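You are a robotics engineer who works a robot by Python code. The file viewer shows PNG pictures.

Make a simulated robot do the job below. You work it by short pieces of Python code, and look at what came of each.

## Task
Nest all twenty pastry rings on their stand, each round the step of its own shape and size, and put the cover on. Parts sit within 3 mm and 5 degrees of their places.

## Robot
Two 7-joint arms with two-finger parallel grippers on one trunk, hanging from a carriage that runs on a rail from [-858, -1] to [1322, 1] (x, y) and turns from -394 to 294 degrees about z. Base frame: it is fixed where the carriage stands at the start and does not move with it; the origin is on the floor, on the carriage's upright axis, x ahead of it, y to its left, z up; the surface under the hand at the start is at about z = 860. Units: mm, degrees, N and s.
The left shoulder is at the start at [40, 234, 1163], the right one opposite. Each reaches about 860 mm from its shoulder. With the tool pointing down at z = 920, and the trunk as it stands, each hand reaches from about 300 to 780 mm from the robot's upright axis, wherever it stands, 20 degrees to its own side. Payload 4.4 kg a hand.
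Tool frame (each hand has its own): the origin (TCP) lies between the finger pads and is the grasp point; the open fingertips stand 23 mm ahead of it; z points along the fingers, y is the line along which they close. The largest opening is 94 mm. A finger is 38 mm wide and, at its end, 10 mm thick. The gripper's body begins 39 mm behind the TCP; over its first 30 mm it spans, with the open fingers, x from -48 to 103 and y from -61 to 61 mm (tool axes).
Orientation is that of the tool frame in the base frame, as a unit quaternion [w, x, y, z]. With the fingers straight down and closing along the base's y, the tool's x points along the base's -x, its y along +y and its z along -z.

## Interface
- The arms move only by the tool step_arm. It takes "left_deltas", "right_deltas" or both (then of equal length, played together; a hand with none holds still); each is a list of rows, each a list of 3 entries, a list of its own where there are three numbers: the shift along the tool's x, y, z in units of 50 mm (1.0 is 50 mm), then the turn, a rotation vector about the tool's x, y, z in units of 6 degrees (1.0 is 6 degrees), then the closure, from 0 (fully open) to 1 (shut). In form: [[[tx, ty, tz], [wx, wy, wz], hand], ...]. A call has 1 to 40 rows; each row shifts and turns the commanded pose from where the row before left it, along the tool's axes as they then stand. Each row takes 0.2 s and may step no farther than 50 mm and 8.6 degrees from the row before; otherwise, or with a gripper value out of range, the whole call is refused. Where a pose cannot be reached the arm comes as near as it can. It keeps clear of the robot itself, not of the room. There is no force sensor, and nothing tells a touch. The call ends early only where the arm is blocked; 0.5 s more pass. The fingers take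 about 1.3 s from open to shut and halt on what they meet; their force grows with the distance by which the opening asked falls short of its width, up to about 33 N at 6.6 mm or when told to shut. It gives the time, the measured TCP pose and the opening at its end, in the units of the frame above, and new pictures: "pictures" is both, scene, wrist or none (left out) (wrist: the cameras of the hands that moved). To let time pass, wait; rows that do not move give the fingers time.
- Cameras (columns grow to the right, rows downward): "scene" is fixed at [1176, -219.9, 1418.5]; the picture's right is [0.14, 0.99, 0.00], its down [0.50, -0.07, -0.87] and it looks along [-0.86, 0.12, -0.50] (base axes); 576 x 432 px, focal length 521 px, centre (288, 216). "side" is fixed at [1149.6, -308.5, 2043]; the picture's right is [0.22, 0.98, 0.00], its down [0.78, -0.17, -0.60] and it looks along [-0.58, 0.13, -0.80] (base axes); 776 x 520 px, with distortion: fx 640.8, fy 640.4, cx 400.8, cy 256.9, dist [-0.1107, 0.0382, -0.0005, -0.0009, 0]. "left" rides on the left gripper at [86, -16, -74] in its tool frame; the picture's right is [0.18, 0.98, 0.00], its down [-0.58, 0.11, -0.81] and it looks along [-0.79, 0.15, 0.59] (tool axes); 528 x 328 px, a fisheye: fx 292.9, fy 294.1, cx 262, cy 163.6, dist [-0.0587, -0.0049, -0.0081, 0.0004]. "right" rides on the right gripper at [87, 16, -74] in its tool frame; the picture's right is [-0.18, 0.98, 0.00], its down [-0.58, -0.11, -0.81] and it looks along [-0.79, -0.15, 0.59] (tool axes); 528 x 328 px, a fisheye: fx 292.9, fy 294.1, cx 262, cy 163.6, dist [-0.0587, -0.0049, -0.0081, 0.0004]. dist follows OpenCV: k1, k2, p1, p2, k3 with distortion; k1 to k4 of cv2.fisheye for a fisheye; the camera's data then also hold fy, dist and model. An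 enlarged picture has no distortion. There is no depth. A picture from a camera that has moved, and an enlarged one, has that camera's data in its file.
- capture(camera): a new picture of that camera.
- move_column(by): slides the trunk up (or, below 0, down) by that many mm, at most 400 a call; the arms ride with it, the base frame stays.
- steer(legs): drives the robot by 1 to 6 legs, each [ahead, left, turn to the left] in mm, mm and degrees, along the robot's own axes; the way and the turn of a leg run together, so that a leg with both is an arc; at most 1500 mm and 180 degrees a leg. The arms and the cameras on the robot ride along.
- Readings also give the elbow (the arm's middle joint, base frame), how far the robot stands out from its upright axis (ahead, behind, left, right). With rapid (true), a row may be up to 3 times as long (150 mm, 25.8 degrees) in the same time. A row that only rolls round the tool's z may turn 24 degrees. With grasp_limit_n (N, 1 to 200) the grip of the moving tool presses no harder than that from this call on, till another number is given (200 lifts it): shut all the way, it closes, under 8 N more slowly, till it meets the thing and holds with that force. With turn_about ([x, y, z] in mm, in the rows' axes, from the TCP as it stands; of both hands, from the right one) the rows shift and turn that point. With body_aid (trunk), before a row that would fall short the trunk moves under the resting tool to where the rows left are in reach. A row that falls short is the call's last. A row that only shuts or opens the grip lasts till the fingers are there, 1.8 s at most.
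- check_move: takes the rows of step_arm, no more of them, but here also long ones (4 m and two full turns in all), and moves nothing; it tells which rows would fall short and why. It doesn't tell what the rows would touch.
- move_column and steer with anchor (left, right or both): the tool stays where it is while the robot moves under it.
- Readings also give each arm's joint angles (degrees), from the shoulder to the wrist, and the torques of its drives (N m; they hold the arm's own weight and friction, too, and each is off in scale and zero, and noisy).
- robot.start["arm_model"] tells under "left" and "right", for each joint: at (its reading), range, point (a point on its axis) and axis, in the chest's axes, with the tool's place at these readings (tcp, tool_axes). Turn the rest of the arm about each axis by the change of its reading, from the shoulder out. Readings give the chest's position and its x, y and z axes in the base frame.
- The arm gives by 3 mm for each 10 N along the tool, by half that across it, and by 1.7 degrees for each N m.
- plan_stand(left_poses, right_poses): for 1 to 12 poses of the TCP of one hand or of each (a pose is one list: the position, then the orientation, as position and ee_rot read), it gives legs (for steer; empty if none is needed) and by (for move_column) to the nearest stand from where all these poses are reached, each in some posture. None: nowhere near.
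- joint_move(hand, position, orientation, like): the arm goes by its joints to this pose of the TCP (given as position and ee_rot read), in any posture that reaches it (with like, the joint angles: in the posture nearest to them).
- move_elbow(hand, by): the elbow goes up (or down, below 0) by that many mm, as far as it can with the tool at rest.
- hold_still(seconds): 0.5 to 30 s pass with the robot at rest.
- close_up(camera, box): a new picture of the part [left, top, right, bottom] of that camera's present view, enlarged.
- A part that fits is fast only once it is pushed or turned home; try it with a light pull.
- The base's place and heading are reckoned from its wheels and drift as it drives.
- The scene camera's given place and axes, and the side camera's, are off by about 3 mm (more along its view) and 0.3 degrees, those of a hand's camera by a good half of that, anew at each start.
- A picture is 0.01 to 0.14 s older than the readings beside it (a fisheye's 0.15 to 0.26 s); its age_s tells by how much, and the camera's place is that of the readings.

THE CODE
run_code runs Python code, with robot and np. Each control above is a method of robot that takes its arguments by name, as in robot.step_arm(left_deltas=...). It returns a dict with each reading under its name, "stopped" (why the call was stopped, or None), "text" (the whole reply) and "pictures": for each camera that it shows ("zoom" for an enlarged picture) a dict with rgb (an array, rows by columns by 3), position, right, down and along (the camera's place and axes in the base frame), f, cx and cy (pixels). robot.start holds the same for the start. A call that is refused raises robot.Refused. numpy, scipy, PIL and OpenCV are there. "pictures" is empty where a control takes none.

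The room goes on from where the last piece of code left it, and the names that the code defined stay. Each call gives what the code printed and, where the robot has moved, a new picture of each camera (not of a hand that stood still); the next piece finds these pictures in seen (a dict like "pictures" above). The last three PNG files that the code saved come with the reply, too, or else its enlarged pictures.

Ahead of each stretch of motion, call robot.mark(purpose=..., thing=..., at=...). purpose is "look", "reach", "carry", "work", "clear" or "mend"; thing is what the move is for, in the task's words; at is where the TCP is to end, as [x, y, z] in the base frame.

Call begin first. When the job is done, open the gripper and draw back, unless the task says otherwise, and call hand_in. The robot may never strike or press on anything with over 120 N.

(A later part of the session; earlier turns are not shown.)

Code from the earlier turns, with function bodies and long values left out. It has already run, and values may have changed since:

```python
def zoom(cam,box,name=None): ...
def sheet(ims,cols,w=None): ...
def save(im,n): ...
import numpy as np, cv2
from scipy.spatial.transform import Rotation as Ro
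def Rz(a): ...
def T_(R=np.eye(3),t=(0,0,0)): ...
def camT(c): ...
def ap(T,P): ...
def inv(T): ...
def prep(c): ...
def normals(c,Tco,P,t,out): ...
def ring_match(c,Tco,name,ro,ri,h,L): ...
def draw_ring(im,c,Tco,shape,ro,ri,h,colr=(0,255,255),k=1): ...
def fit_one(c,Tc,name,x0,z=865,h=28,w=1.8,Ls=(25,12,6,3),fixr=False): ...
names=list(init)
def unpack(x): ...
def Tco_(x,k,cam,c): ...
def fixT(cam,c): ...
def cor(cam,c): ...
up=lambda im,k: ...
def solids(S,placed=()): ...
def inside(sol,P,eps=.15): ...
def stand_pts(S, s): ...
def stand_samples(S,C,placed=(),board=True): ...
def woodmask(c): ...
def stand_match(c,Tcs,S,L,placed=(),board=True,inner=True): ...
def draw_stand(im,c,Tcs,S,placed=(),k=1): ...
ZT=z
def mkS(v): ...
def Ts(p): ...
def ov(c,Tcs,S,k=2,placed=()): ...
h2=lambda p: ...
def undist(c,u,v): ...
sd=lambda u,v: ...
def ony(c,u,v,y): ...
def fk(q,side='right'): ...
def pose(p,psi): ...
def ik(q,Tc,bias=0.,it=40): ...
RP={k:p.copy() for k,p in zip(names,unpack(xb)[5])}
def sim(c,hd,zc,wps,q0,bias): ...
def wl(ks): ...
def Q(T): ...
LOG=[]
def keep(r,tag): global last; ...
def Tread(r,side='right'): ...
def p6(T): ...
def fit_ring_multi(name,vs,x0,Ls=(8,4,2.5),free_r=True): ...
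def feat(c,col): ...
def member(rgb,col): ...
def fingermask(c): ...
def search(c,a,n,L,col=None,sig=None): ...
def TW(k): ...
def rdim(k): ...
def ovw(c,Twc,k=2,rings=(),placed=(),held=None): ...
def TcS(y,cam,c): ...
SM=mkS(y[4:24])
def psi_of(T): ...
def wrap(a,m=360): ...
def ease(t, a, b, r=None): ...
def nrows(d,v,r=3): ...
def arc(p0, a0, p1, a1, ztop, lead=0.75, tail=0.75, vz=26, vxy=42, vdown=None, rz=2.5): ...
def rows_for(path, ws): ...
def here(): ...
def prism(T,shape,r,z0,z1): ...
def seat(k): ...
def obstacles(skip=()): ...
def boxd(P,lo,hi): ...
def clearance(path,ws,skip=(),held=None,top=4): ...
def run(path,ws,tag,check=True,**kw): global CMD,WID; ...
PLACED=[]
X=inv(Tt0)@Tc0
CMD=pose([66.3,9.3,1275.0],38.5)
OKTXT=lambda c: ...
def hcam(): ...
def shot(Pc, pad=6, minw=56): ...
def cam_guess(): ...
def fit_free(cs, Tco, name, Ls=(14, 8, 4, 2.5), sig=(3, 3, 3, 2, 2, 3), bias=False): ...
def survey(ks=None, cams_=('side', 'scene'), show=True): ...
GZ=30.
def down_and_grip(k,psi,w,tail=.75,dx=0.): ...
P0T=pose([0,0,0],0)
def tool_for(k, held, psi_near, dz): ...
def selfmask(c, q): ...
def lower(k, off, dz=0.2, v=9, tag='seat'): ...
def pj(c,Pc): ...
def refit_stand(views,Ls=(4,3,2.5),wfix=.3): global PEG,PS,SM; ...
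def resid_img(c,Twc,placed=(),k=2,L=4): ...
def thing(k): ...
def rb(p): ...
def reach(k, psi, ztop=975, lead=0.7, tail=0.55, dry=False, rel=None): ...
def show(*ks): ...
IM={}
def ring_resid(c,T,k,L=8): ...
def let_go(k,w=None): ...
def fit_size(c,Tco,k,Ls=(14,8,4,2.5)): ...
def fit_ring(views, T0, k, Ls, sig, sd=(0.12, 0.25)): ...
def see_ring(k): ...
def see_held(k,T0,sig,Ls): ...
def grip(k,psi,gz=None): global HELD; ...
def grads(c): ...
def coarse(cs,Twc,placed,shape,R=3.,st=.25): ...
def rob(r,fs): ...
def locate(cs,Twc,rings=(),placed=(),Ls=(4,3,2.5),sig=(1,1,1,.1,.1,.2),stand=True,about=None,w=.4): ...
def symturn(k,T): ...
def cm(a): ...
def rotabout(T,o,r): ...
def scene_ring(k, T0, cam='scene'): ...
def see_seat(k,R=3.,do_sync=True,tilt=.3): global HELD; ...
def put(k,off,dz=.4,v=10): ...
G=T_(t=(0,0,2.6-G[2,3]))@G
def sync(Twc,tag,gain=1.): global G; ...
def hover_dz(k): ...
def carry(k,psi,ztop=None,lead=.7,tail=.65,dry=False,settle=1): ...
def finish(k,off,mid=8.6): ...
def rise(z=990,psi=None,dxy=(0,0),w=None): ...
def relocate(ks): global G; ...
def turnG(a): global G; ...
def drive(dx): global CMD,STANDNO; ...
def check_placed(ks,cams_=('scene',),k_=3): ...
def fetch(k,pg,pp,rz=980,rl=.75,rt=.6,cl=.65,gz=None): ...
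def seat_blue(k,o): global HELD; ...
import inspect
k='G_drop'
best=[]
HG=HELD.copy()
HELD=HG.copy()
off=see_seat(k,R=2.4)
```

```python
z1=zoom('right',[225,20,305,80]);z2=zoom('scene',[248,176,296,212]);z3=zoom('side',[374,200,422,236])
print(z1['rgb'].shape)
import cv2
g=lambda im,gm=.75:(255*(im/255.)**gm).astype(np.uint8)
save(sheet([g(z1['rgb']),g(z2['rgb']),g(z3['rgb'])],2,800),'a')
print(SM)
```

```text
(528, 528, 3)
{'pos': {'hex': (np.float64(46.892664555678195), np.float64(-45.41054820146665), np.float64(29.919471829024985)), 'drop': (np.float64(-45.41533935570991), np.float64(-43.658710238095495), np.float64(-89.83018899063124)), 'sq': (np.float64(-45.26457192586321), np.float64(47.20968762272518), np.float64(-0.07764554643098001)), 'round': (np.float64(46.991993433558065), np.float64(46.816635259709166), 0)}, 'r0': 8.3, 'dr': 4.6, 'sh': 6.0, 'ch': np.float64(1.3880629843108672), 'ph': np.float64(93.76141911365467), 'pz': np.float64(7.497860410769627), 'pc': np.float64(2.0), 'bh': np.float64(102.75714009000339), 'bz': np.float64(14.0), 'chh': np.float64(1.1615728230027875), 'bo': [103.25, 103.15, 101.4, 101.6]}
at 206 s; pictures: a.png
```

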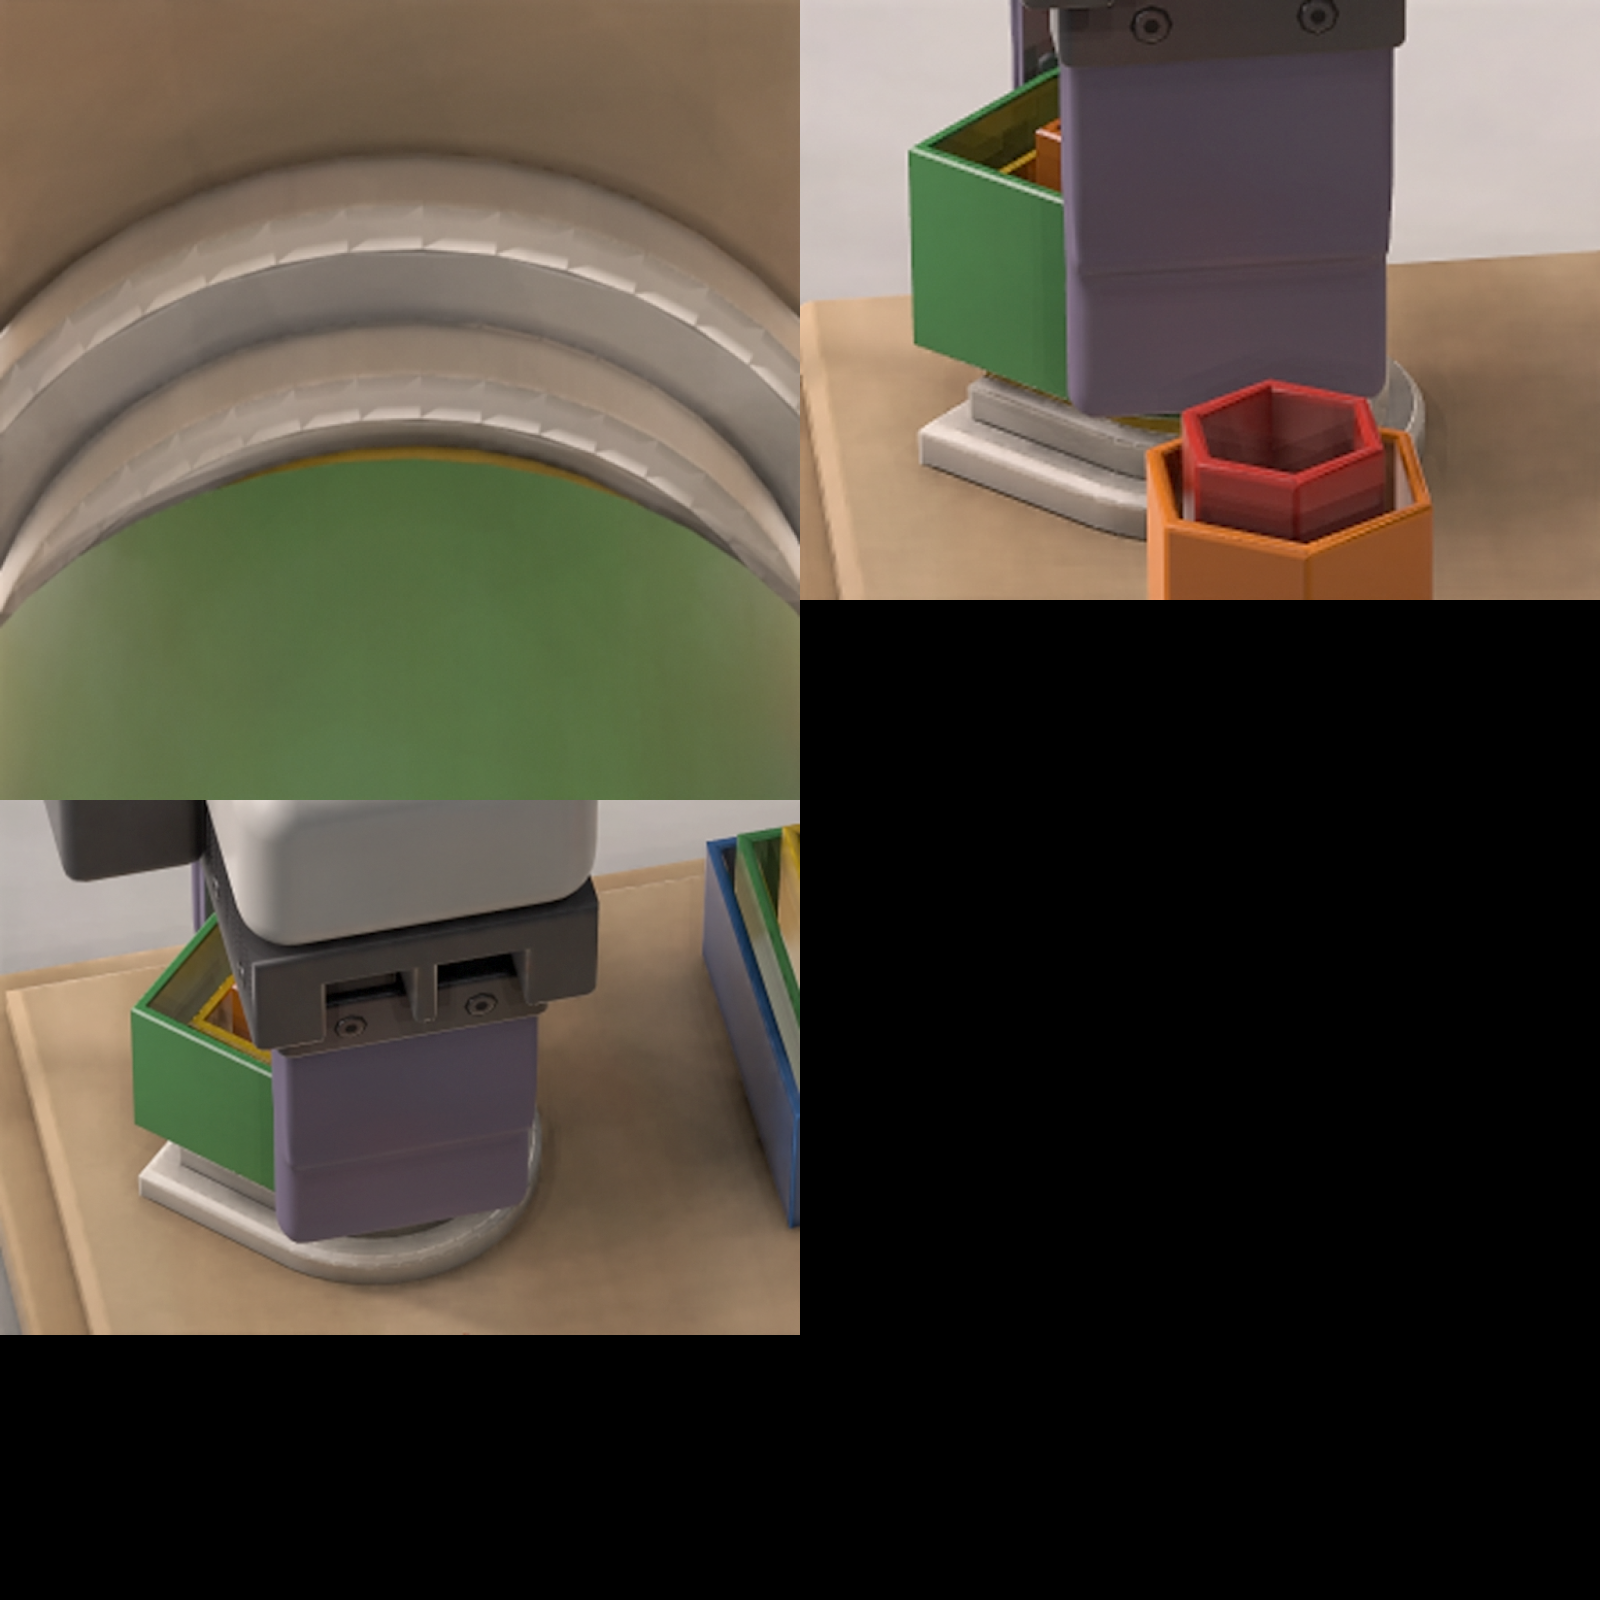

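```python
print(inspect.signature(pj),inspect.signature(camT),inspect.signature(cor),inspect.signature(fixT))
S=seat(k);print(S)
Tc=G@CMD@X
print('tool',(G@CMD)[:3,3],'cam',Tc[:3,3],p6(X))
def ang(P):
    d=P-Tc[:3,3];return np.degrees(np.arctan2(-d[1],-d[2]))
c0=S[:3,3]
for n,y,z in(('blue bottom',26.7,-6),('blue ch',26.7,-1.2),('blue top',25.3,0),('g bottom',22.1,0),('g ch',22.1,4.8),('g top',20.7,6),('yellow',20.2,6),('ring',24.8,10.7)):
    print(n,ang(c0+[0,y,z]))
print({a:b for a,b in z1.items() if a!='rgb'})
```

```text
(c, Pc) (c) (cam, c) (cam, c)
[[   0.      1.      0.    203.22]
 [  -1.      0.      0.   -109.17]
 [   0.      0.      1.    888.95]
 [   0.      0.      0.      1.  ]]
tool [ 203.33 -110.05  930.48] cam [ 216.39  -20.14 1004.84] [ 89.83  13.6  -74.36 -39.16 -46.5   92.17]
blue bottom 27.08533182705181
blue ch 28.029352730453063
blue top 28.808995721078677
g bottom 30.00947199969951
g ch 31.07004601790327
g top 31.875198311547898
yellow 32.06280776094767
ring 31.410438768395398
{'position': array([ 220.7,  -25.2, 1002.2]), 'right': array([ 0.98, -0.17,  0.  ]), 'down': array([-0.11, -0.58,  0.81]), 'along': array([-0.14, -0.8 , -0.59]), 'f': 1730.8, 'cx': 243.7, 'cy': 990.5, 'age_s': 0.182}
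at 206 s; pictures: none, as the robot has not moved
```

```python
HELD=HG.copy()
G=T_(t=[0,-2.3,-.6])@G
print(p6(inv(seat(k))@G@CMD@HELD))
r=put(k,np.array([2.6,-.4,10.5,0,0,0]),dz=.2,v=4)
Th=see_held(k,inv(X)@HELD,(.8,.8,2,1.5,1.5,1),(30,14,7,4,2.5))
Ta=cam_guess()@inv(X)@HELD;ds,v,q=scene_ring(k,Ta);print('by command',Ta[:3,3]-seat(k)[:3,3],'scene differs',ds,q)
z1=zoom('right',[225,20,305,80]);z2=zoom('scene',[248,176,296,212])
save(sheet([g(z1['rgb']),g(z2['rgb']),IM['held'],IM['scene']],2,700),'a')
```

```text
[ 2.62 -0.5  10.64  0.02  0.02 -0.06]
seat G_drop t=207.4 stop: None [205.3, -107.6, 917.8] [0.002, 0.704, 0.71, 0.001] w 49.5 q [ 30  61 -44  81  66 -77 140] el [-18.6, -329.7, 1167.2]
   reading-cmd (base) [-3.46 -1.25  2.38] rot(tool) [-0.24 -0.08  0.17] rows 6
held G_drop [(29, 0.34)] [ -0.63  -0.37 -30.07   0.03  -0.2   -0.16] size [0.01 0.01]
by command [-0.1  -0.02  0.34] scene differs [0.   1.2  0.25] [(17, 0.08)]
at 207 s; pictures: scene, right, side, a.png
```

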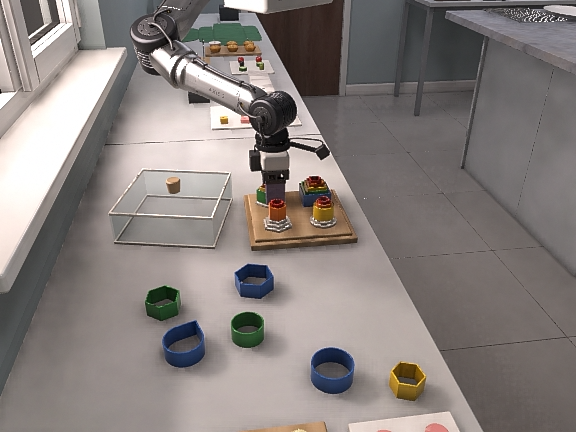

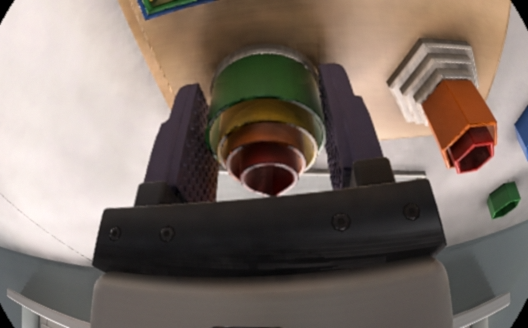

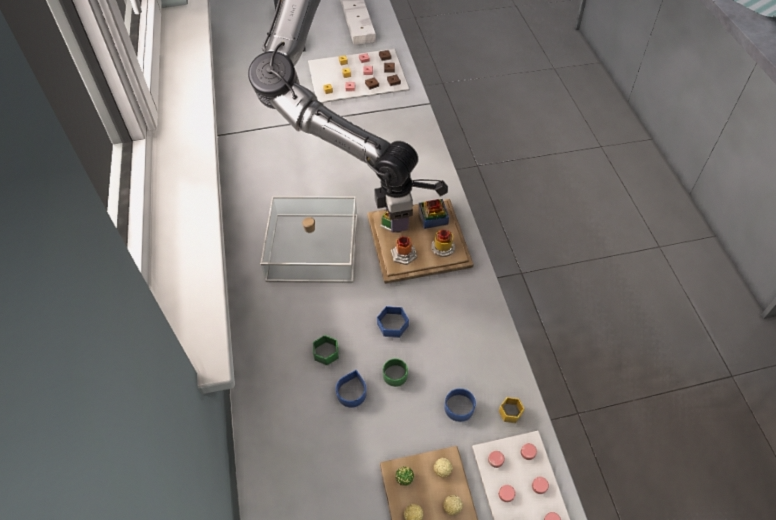

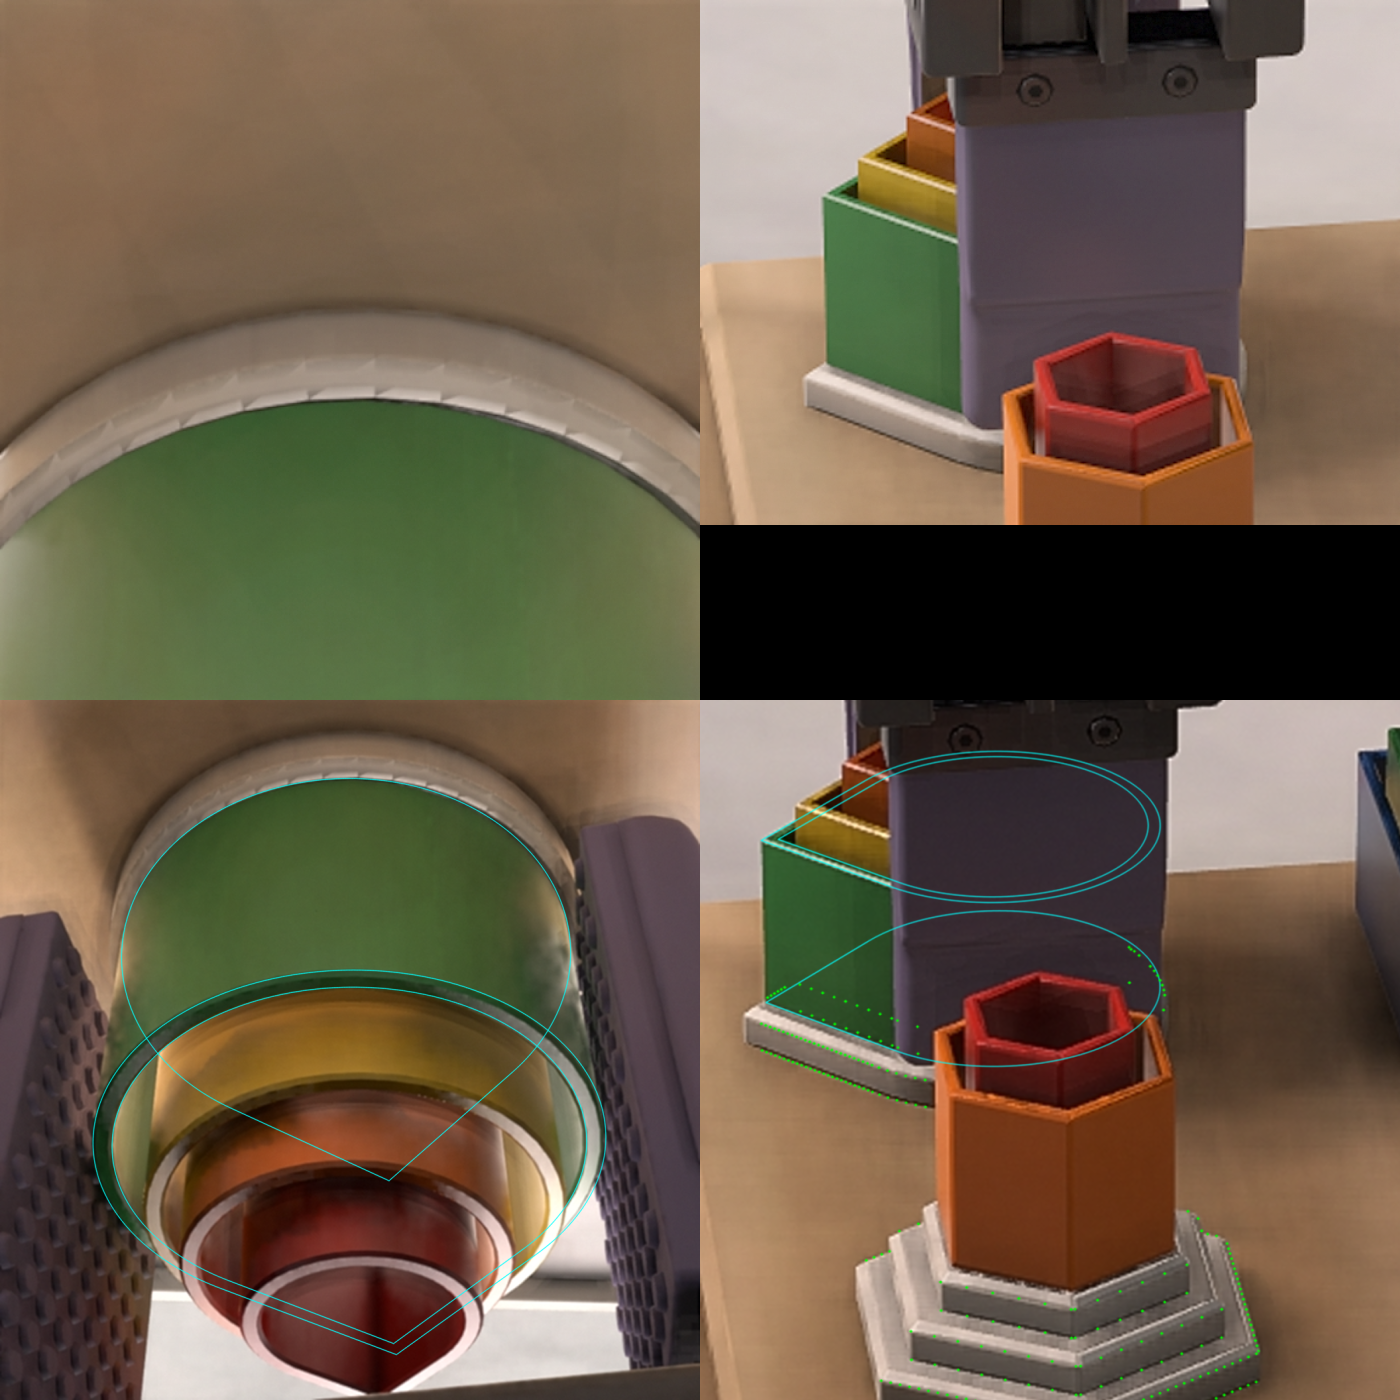

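```python
let_go(k)
print({a:b for a,b in last.items() if a not in('pictures','text')})
q=np.array(last['right_joint angles'],float)
T,P=fk(q)[:2];print(T,P)
for j4 in (20,30,45,60,120,130,135,140,144):
    qq=q.copy();qq[3]=j4;T,P=fk(qq)[:2];print(j4,np.linalg.norm(P[5]-P[1]),np.linalg.norm(P[5]-T[:3,3]))
print([(j['range']) for j in robot.start['arm_model']['right']['joints']] if 'joints' in robot.start['arm_model']['right'] else robot.start['arm_model']['right'])
```

```text
open G_drop t=208.2 stop: None [205.6, -107.6, 917.3] [-0.001, 0.704, 0.71, -0.001] w 66.7 q [ 30  60 -44  80  66 -77 139] el [-19.4, -329.1, 1165.3]
   reading-cmd (base) [-3.16 -1.25  1.88] rot(tool) [0.16 0.   0.17] rows 1
{'stopped': None, 'time': 208.2, 'left_position': [-129.8, 272.6, 1276.0], 'left_ee_rot': [0.0, -0.33, 0.944, 0.0], 'left_gripper_width': 94.0, 'left_joint angles': [82.9, 12.0, -63.8, 102.7, 88.3, -115.6, 88.7], 'left_joint torques': [22.04, -1.41, 10.35, -0.26, 0.03, -0.4, -0.1], 'left_elbow': [-339.5, 478.4, 1298.4], 'right_position': [205.6, -107.6, 917.3], 'right_ee_rot': [-0.001, 0.704, 0.71, -0.001], 'right_gripper_width': 66.7, 'right_joint angles': [30.4, 60.4, -44.1, 80.3, 66.4, -77.0, 139.3], 'right_joint torques': [13.11, 16.06, 7.57, 2.18, 0.1, -0.05, -0.05], 'right_elbow': [-19.4, -329.1, 1165.3], "right joints allow a turn about the tool's z of": [30.0, -310.0], 'trunk travel left (down, up)': [-468.0, 302.0], 'robot x, y, heading': [-485.6, -3.0, 38.5], 'stands out': [570.0, 94.0, 352.0, 625.0], 'chest position': [-486.8, -0.4, 1329.6], 'chest axes': [[0.7829, 0.6221, 0.0], [-0.6221, 0.7829, 0.0], [0.0, 0.0, 1.0]]}
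[[   0.62    0.79   -0.    475.55]
 [   0.79   -0.62    0.   -514.7 ]
 [   0.     -0.     -1.   -412.89]
 [   0.      0.      0.      1.  ]] [[  40.   -161.4     0.  ]
 [  40.   -234.4     0.  ]
 [  68.08 -332.07  -47.9 ]
 [ 162.58 -549.26 -164.46]
 [ 264.81 -557.78 -200.49]
 [ 476.13 -515.29 -250.89]
 [ 475.94 -515.07 -305.89]]
20 700.2670736969501 162.00004171101378
30 692.4423538075513 162.00004171101386
45 670.9047855870466 162.00004171101392
60 637.9547784119316 162.00004171101395
120 406.386991948865 162.00004171101384
130 355.30427154351787 162.00004171101378
135 328.79416752821834 162.00004171101386
140 301.7215171286297 162.0000417110139
144 279.7053029228581 162.0000417110139
{'at': [74.94, 60.95, -52.61, 109.27, 90.89, -115.17, 46.07], 'range': [[-66.0, 170.0], [-23.0, 147.0], [-147.0, 147.0], [2.0, 144.0], [-164.0, 164.0], [-115.0, 115.0], [-172.0, 172.0]], 'point': [[40.0, -161.4, 0.0], [40.0, -234.4, 0.0], [92.7, -332.6, -14.2], [241.5, -549.7, -34.5], [329.2, -503.5, 10.2], [468.1, -359.1, 104.3], [468.1, -359.1, 49.3]], 'axis': [[0.0, -1.0, 0.0], [-0.2598, 0.0, -0.9657], [0.4689, -0.8742, -0.1261], [-0.3063, -0.2949, 0.9051], [0.6273, 0.6527, 0.4249], [0.7207, -0.6932, 0.0008], [0.0003, -0.0008, -1.0]], 'slides': [False, False, False, False, False, False, False], 'tcp': [468.1, -359.2, -57.7], 'tool_axes': [[-1.0, -0.0007, -0.0003], [-0.0007, 1.0, -0.0008], [0.0003, -0.0008, -1.0]]}
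at 208 s; pictures: scene, right, side
```

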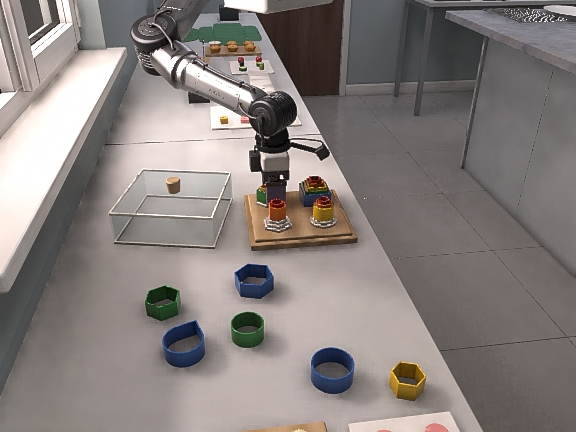

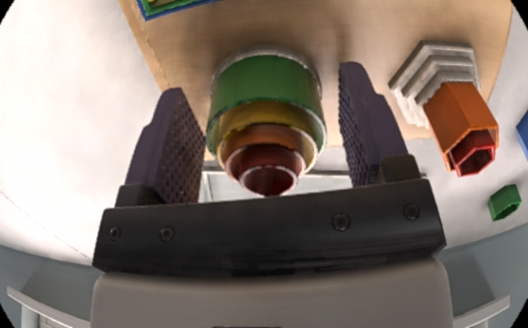

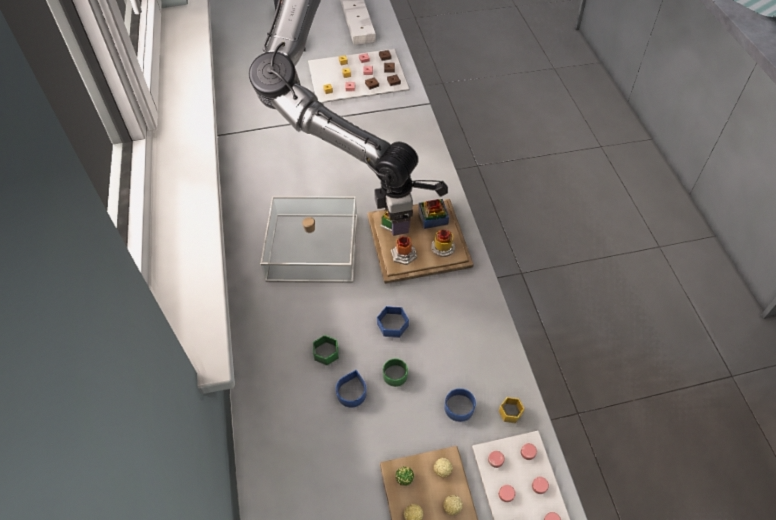

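```python
L=[(t,r['right_elbow'],r['right_joint angles'],r['chest position'],r['right_position']) for t,r in LOG if 'right_elbow' in r]
print('min elbow y',min(l[1][1] for l in L))
for l in L:
    if l[2][3]>128 or l[2][3]<40: print(l[0],l[1],np.round(l[2]),l[3],l[4])
def sim2(c,zc,wps,q0,bias=0.):
    Tb=T_(Rz(38.5),(c,0,zc));q=np.array(q0,float);T=Tb@fk(q)[0];a0=psi_of(T)
    for n,p,a in wps:
        p0=T[:3,3].copy()
        for s in np.linspace(0,1,13)[1:]:
            Tg=T_(Rz(a0+(a-a0)*s)@P0T[:3,:3],p0+(np.array(p)-p0)*s);q,e=ik(q,inv(Tb)@Tg,bias,10)
        a0=a;T=Tb@fk(q)[0];print('%8s'%n,np.round(q).astype(int),'err %.1f'%e,'elbow',np.round(ap(Tb,fk(q)[1][3:4])[0]))
    return q
q0=np.array(last['right_joint angles'])
for c,zc in((-35,1405),(-3,1450)):
    print(c,zc)
    sim2(c,zc,[('up',(205+c+486,-108,985+zc-1330),-30),('Yhex',(707,12,890),9),('peg',(295,-111,985),0),('seat',(295,-111,925),0),('Ghex',(497,-321,890),-7),('peg',(295,-111,985),0),('Bhex',(460,-172,890),13),('Bround',(674,-84,890),5),('peg',(295,-19,985),5),('Bdrop',(598,-285,890),-25),('peg',(203,-109,985),90)],q0)
```

```text
min elbow y -472.2
carry R_round [10.0, -138.6, 1206.4] [ 64.  38. -68.  29.  75. -75.  28.] [-522.2, -0.7, 1332.7] [296.9, -19.2, 953.3]
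seat R_round [3.3, -117.5, 1201.9] [ 64.  34. -67.  21.  75. -73.  24.] [-522.1, -0.4, 1332.7] [298.2, -21.5, 934.4]
open R_round [1.3, -120.5, 1201.3] [ 64.  34. -67.  21.  75. -73.  24.] [-522.1, -0.6, 1332.7] [298.3, -21.3, 934.4]
carry R_hex [1.6, -219.3, 1207.4] [ 59.  49. -67.  39.  79. -74.  26.] [-524.0, 0.5, 1335.5] [295.6, -113.6, 950.6]
seat R_hex [1.1, -208.6, 1201.6] [ 58.  47. -67.  35.  79. -72.  23.] [-523.8, 0.6, 1335.5] [296.2, -111.1, 935.3]
open R_hex [3.5, -206.2, 1202.2] [ 58.  47. -67.  34.  78. -72.  24.] [-524.0, 0.6, 1335.5] [296.1, -111.0, 935.0]
seat O_hex [2.1, -215.9, 1198.7] [ 59.  48. -67.  36.  78. -73.  25.] [-523.7, -0.1, 1331.3] [296.5, -112.7, 937.0]
seat O_hex [0.5, -207.5, 1195.8] [ 58.  47. -67.  35.  78. -72.  24.] [-523.6, -0.2, 1331.3] [296.4, -109.8, 928.7]
open O_hex [-0.7, -207.7, 1193.9] [ 58.  47. -67.  35.  78. -72.  25.] [-523.6, -0.2, 1331.3] [295.5, -109.9, 928.2]
reach O_drop [-99.3, -439.2, 1291.7] [ 22.  88. -83. 136.  37. -54. 102.] [-523.4, 0.1, 1331.4] [-144.2, -193.1, 920.9]
grip O_drop [-93.2, -430.3, 1269.1] [ 20.  84. -84. 131.  34. -53. 106.] [-523.4, 0.2, 1331.4] [-146.5, -191.7, 887.5]
carry O_sq [290.6, -331.5, 1178.8] [ 36.  62. -73. 136.  51. -85.  20.] [-179.2, 0.2, 1334.9] [203.9, -21.3, 964.9]
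seat O_sq [286.9, -331.7, 1165.9] [ 33.  61. -74. 132.  47. -82.  18.] [-179.2, 0.2, 1334.9] [206.3, -22.6, 935.8]
seat O_sq [285.1, -332.1, 1164.8] [ 32.  61. -75. 131.  46. -80.  19.] [-179.2, 0.6, 1334.7] [205.7, -22.7, 925.2]
open O_sq [282.6, -329.9, 1161.0] [ 32.  61. -75. 131.  46. -81.  18.] [-179.2, 0.2, 1334.9] [205.8, -22.8, 926.4]
carry Y_sq [291.5, -332.9, 1177.9] [ 36.  63. -73. 136.  50. -85.  20.] [-178.7, -0.1, 1332.7] [204.5, -22.1, 966.8]
seat Y_sq [286.9, -330.4, 1162.0] [ 33.  60. -75. 131.  46. -81.  19.] [-178.7, -0.0, 1332.7] [205.7, -20.7, 928.4]
seat Y_sq [285.0, -326.4, 1158.2] [ 32.  60. -75. 130.  46. -81.  18.] [-178.6, -0.1, 1332.8] [206.3, -18.9, 922.2]
open Y_sq [285.2, -325.3, 1156.6] [ 32.  60. -75. 130.  46. -81.  18.] [-178.7, -0.1, 1332.7] [205.4, -19.3, 920.6]
carry Y_drop [263.6, -408.7, 1248.4] [ 26.  79. -71. 141.  47. -73.  15.] [-177.6, 0.1, 1335.7] [204.5, -111.5, 969.3]
seat Y_drop [260.9, -401.6, 1226.7] [ 23.  76. -73. 136.  43. -70.  15.] [-177.6, 0.1, 1335.7] [206.7, -111.5, 930.9]
seat Y_drop [261.7, -400.9, 1226.3] [ 25.  75. -76. 135.  42. -69.  15.] [-178.5, -0.2, 1336.9] [206.2, -110.6, 922.3]
open Y_drop [261.7, -400.9, 1226.3] [ 25.  75. -76. 135.  42. -69.  15.] [-178.6, -0.1, 1336.8] [205.5, -110.4, 922.1]
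rise [260.3, -418.4, 1277.4] [ 28.  83. -68. 138.  54. -69.  38.] [-178.6, -0.1, 1336.8] [241.4, -125.0, 981.5]
steer [-44.3, -418.5, 1279.2] [ 28.  83. -69. 138.  54. -69.  38.] [-485.9, -0.8, 1334.9] [-66.8, -122.9, 981.3]
reach Y_round [-48.0, -416.4, 1249.1] [ 21.  79. -70. 132.  46. -64.  69.] [-486.2, -0.8, 1334.9] [-74.0, -131.6, 922.2]
-35 1405
      up [ 36  67 -47  88  72 -81  84] err 0.0 elbow [ 442. -348. 1282.]
    Yhex [ 48  32 -57  34  64 -66  27] err 0.0 elbow [ 454. -137. 1197.]
     peg [  6  70 -62 140  33 -76 109] err 0.0 elbow [ 379. -409. 1254.]
    seat [  4  65 -65 130  28 -70 107] err 0.0 elbow [ 366. -400. 1223.]
    Ghex [  4  84 -65  94  71 -31  64] err 0.0 elbow [ 386. -436. 1337.]
     peg [  6  70 -63 140  33 -75 109] err 0.0 elbow [ 380. -408. 1255.]
    Bhex [ 13  73 -64 105  52 -51  67] err 0.0 elbow [ 394. -404. 1273.]
  Bround [ 37  49 -59  58  68 -64  38] err 0.0 elbow [ 444. -259. 1205.]
     peg [ 19  55 -67 135  37 -88 106] err 0.0 elbow [ 393. -329. 1183.]
   Bdrop [ 16  74 -60  76  82 -45  64] err 0.0 elbow [ 401. -403. 1285.]
     peg [  8  62 -80 144  17 -85  32] err 13.8 elbow [ 367. -386. 1207.]
-3 1450
      up [ 36  67 -47  88  72 -81  84] err 0.0 elbow [ 474. -348. 1327.]
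    Yhex [ 44  31 -58  35  63 -62  29] err 0.0 elbow [ 470. -139. 1220.]
     peg [  1  64 -65 135  24 -75 110] err 0.0 elbow [ 388. -403. 1261.]
    seat [  0  59 -66 124  21 -68 108] err 0.0 elbow [ 374. -392. 1234.]
    Ghex [  3  79 -68  91  63 -27  71] err 0.0 elbow [ 412. -431. 1348.]
     peg [  2  64 -66 135  24 -74 111] err 0.0 elbow [ 391. -402. 1262.]
    Bhex [ 11  68 -67 102  45 -48  72] err 0.0 elbow [ 417. -395. 1287.]
  Bround [ 34  48 -62  58  68 -58  41] err 0.0 elbow [ 465. -258. 1234.]
     peg [ 16  51 -72 130  29 -85 108] err 0.0 elbow [ 405. -322. 1203.]
   Bdrop [ 14  71 -64  75  79 -39  67] err 0.0 elbow [ 428. -397. 1308.]
     peg [  8  57 -88 139  10 -82  36] err 0.0 elbow [ 386. -369. 1222.]
at 208 s; pictures: none, as the robot has not moved
```

```python
p0,a0=here()
robot.mark(purpose='clear',thing=thing('G_drop'),at=rb(p0+[0,0,120]))
z0=last['right_position'][2]
r=keep(robot.move_column(by=120),'column');assert not r['stopped'],r['text']
CMD=T_(t=[0,0,120])@CMD;print(r['right_position'][2]-z0,r['chest position'],Tread(r)[:3,3]-CMD[:3,3])
robot.mark(purpose='reach',thing=thing('Y_hex'),at=rb(np.r_[RP['Y_hex'][:2],ZT+GZ]))
drive(483)
relocate([k for k in names if k not in PLACED])
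show('rel')
```

```text
column t=210.2 stop: None [205.9, -107.4, 1035.9] [-0.001, 0.704, 0.71, -0.001] w 66.7 q [ 31  61 -45  80  67 -76 140] el [-18.5, -329.7, 1288.1]
118.60000000000014 [-487.1, -0.1, 1450.3] [-2.86 -1.05  0.48]
steer t=213.4 stop: None [682.5, -101.5, 1037.3] [-0.002, 0.7, 0.714, -0.002] w 66.7 q [ 31  61 -45  80  67 -76 140] el [464.7, -326.1, 1288.7]
[-485.6, -3.0, 38.5] [-12.5, -0.7, 39.3] 38.47099746966846 39.05800612351206
reading-cmd [-0.41 -2.27  1.88] -0.11004155441821695
relocate ['G_round', 'B_hex', 'B_drop'] 257 0.64 [2.27 4.89 0.99] [0.1  0.09 0.36]
at 213 s; pictures: scene, right, left, side, a.png
```

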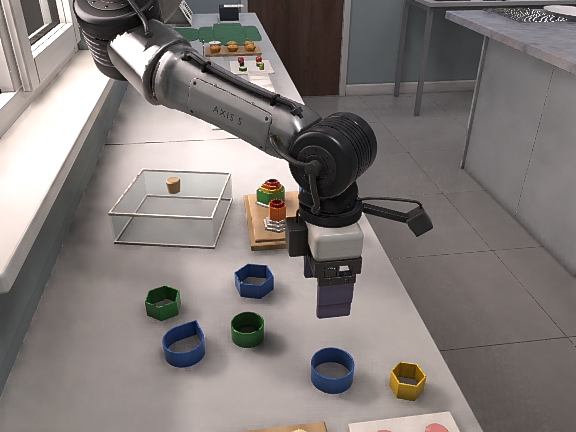

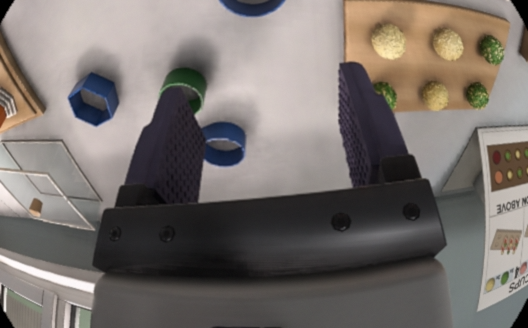

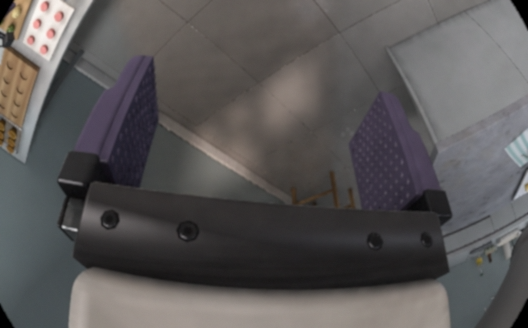

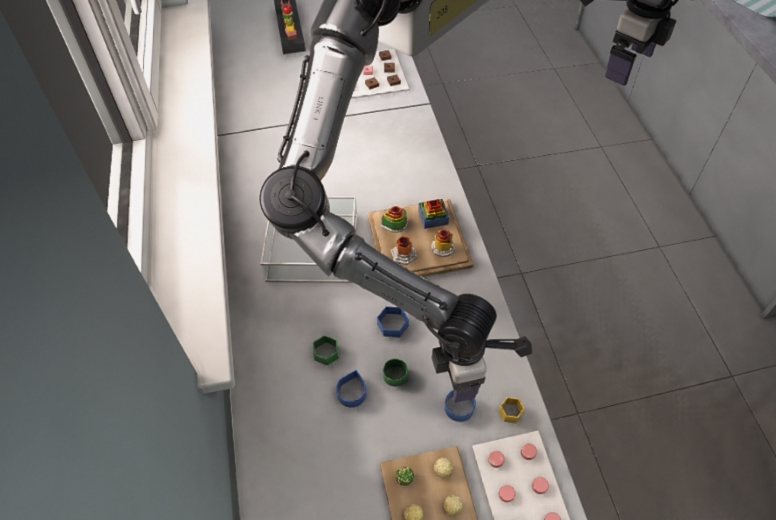

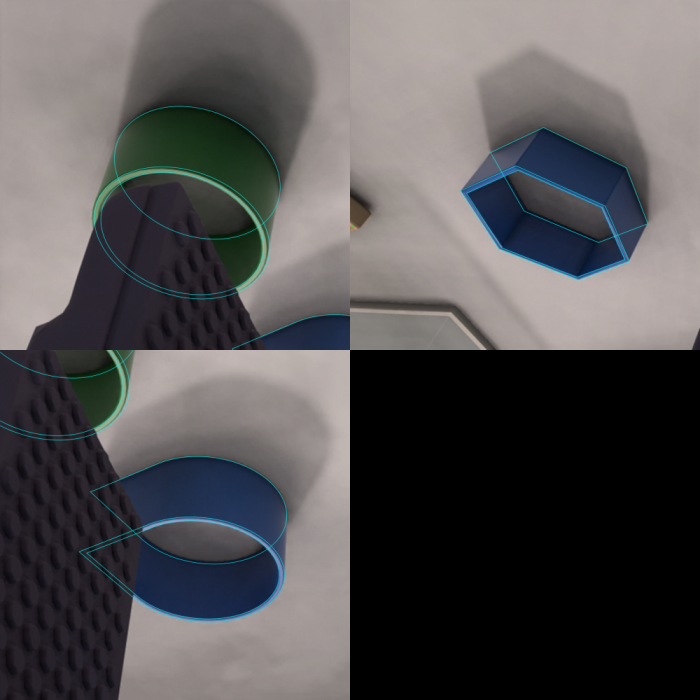

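```python
k='Y_hex'
reach(k,9,ztop=0,lead=.75,tail=.3);see_ring(k)
grip(k,RP[k][2]-30);HG=HELD.copy()
carry(k,0,lead=.75,settle=2)
off=see_seat(k,R=4)
print('with grip pose',p6(inv(seat(k))@G@CMD@HG))
show('sc','stand','scene','held')
```

```text
clear [('Y_hex', (15.1, 'tip', 17.0)), ('B_round', (30.2, 'tip', 18.0)), ('G_round', (145.3, 'tip', 0.5))] 18
reach Y_hex t=217.2 stop: None [709.0, 9.5, 919.7] [-0.005, -0.079, 0.997, -0.002] w 57.5 q [ 45  35 -58  41  64 -65  32] el [472.7, -154.8, 1235.0]
   reading-cmd (base) [-0.58 -3.38  0.18] rot(tool) [0.18 0.59 0.08] rows 18
see Y_hex [(96, 0.25)] off(world) [-1.63 -0.7   0.53] yaw -0.1 size [0.04 0.02]
clear [('Y_hex', (7.8, 'tip', 5.0)), ('B_round', (22.9, 'finger', 5.0))]
grip Y_hex t=220.3 stop: None [708.4, 10.9, 888.5] [-0.004, -0.079, 0.997, -0.001] w 40.2 q [ 45  29 -58  28  64 -61  25] el [465.6, -117.4, 1223.7]
   reading-cmd (base) [ 0.55 -1.96  1.45] rot(tool) [ 0.08  0.47 -0.07] rows 6
held Y_hex [(70, 0.45)] [ -0.63  -0.6  -29.48  -0.01  -0.03  30.18] size [0.03 0.12]
clear [('R_hex', (7.0, 'ring', 20.0)), ('O_hex', (13.0, 'ring', 20.0)), ('peg_hex', (28.5, 'ring', 20.0)), ('B_round', (30.5, 'finger', 0.5))] 22
carry Y_hex t=224.8 stop: None [298.6, -111.7, 969.8] [-0.005, 0.003, 1.0, 0.001] w 40.2 q [  4  65 -68 132  25 -70 111] el [389.9, -397.2, 1267.0]
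   reading-cmd (base) [-0.33 -1.67  4.03] rot(tool) [-0.11  0.57  0.29] rows 22
stand: coarse [ 1.35 -0.25  0.82] 0.87/0.55 own [ 1.5  -0.45  0.73] all [ 1.77 -0.66  0.97] 395 0.50 final [ 1.78 -0.68  0.94] 248 0.46 rot [ 0.28  0.37 -0.2 ]
hand: world off [ 1.55 -0.56 47.6 ] [(86, 0.26)] [-0.03 -0.05] in hand [ -0.67  -0.62 -29.32  -0.01  -0.16  30.04]
scene: differs by [-0.39  0.79  0.9 ] [(48, 0.69)]
OFF Y_hex [ 0.59 -0.88 48.32  0.38  0.03 -0.34] world [ 0.95 -0.46 48.32]
with grip pose [ 1.2  -1.48 47.44 -0.02 -0.03 -0.1 ]
at 225 s; pictures: scene, right, side, a.png
```

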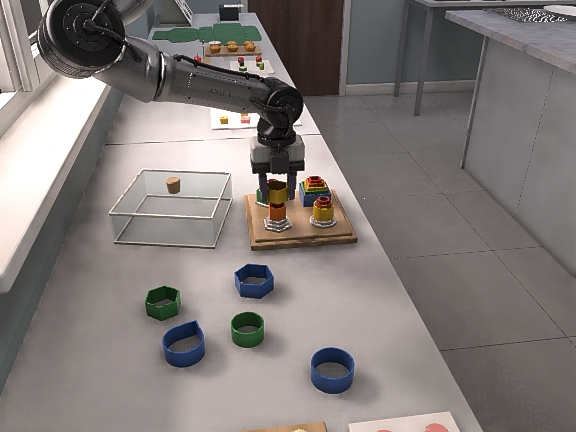

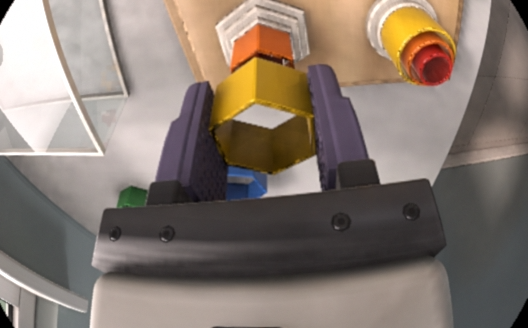

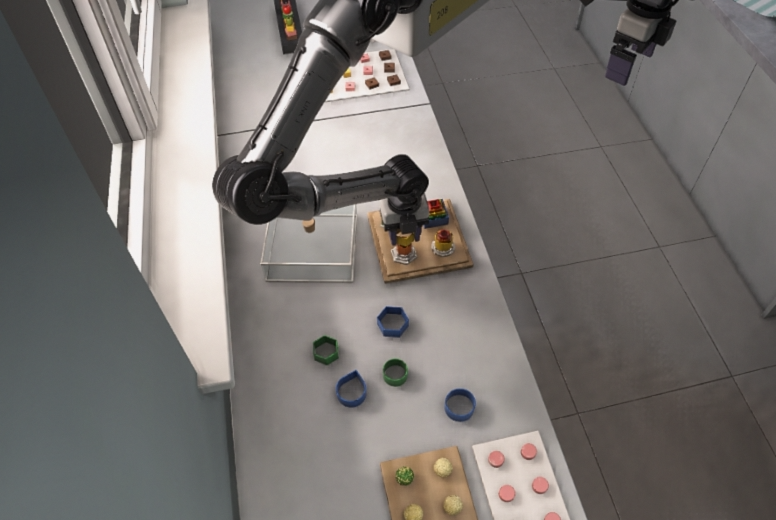

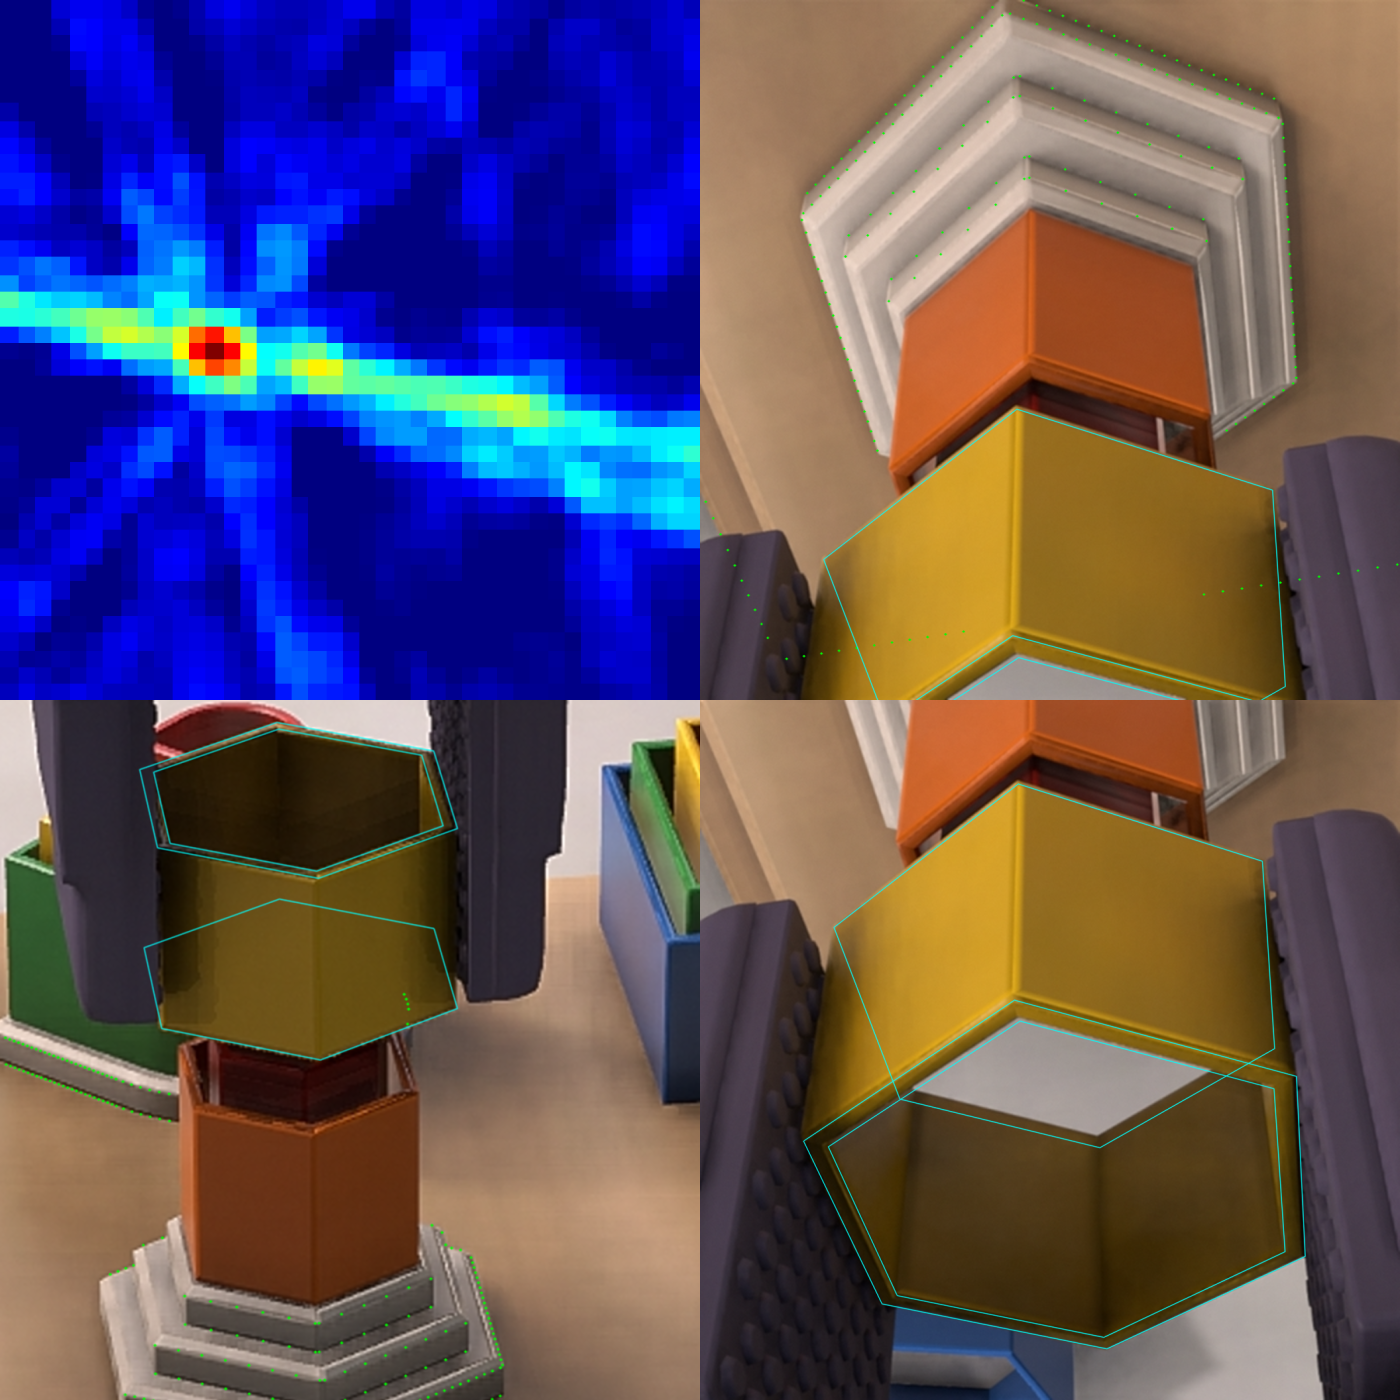

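```python
off=finish(k,off,mid=9.4)
show('sc','stand','scene','held')
```

```text
seat Y_hex t=226.1 stop: None [297.2, -111.3, 930.3] [-0.004, -0.001, 1.0, 0.0] w 40.2 q [  2  61 -69 125  23 -67 109] el [379.8, -387.3, 1245.5]
   reading-cmd (base) [-0.77 -1.73  3.45] rot(tool) [-0.    0.46  0.17] rows 6
stand: coarse [-0.35  0.87  0.64] 0.68/0.39 own [-0.34  0.74  0.69] all [-0.32  0.73  0.91] 351 0.59 final [-0.26  0.67  0.78] 195 0.58 rot [0.18 0.31 0.07]
hand: world off [0.08 0.62 9.57] [(67, 0.34)] [-0.    0.03] in hand [ -0.96  -0.53 -29.22  -0.06  -0.27  30.03]
scene: differs by [ 0.19 -0.45 -0.41] [(37, 0.46)]
OFF Y_hex [ 0.6   0.33  9.23  0.19 -0.06  0.16] world [0.35 0.58 9.23]
seat Y_hex t=227.0 stop: None [298.3, -111.4, 921.8] [-0.003, 0.0, 1.0, -0.001] w 40.2 q [  3  60 -70 123  23 -66 109] el [382.5, -384.6, 1240.0]
   reading-cmd (base) [ 0.54 -1.48  4.03] rot(tool) [0.11 0.34 0.19] rows 4
stand: coarse [ 0.13  0.39 -0.99] 0.57/0.35 own [ 0.31  0.2  -1.53] all [ 0.04  0.46 -0.79] 320 0.54 final [ 0.11  0.39 -0.91] 161 0.56 rot [0.11 0.31 0.09]
hand: world off [-0.01  0.87 -0.47] [(54, 0.33)] [-0.    0.02] in hand [ -0.95  -0.29 -29.26   0.86  -0.44  30.29]
scene: differs by [-0.07 -0.24  0.06] [(27, 0.2)]
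OFF Y_hex [ 0.39  0.78 -0.42  0.96 -0.43  0.38] world [-0.05  0.87 -0.42]
at 227 s; pictures: scene, right, side, a.png
```

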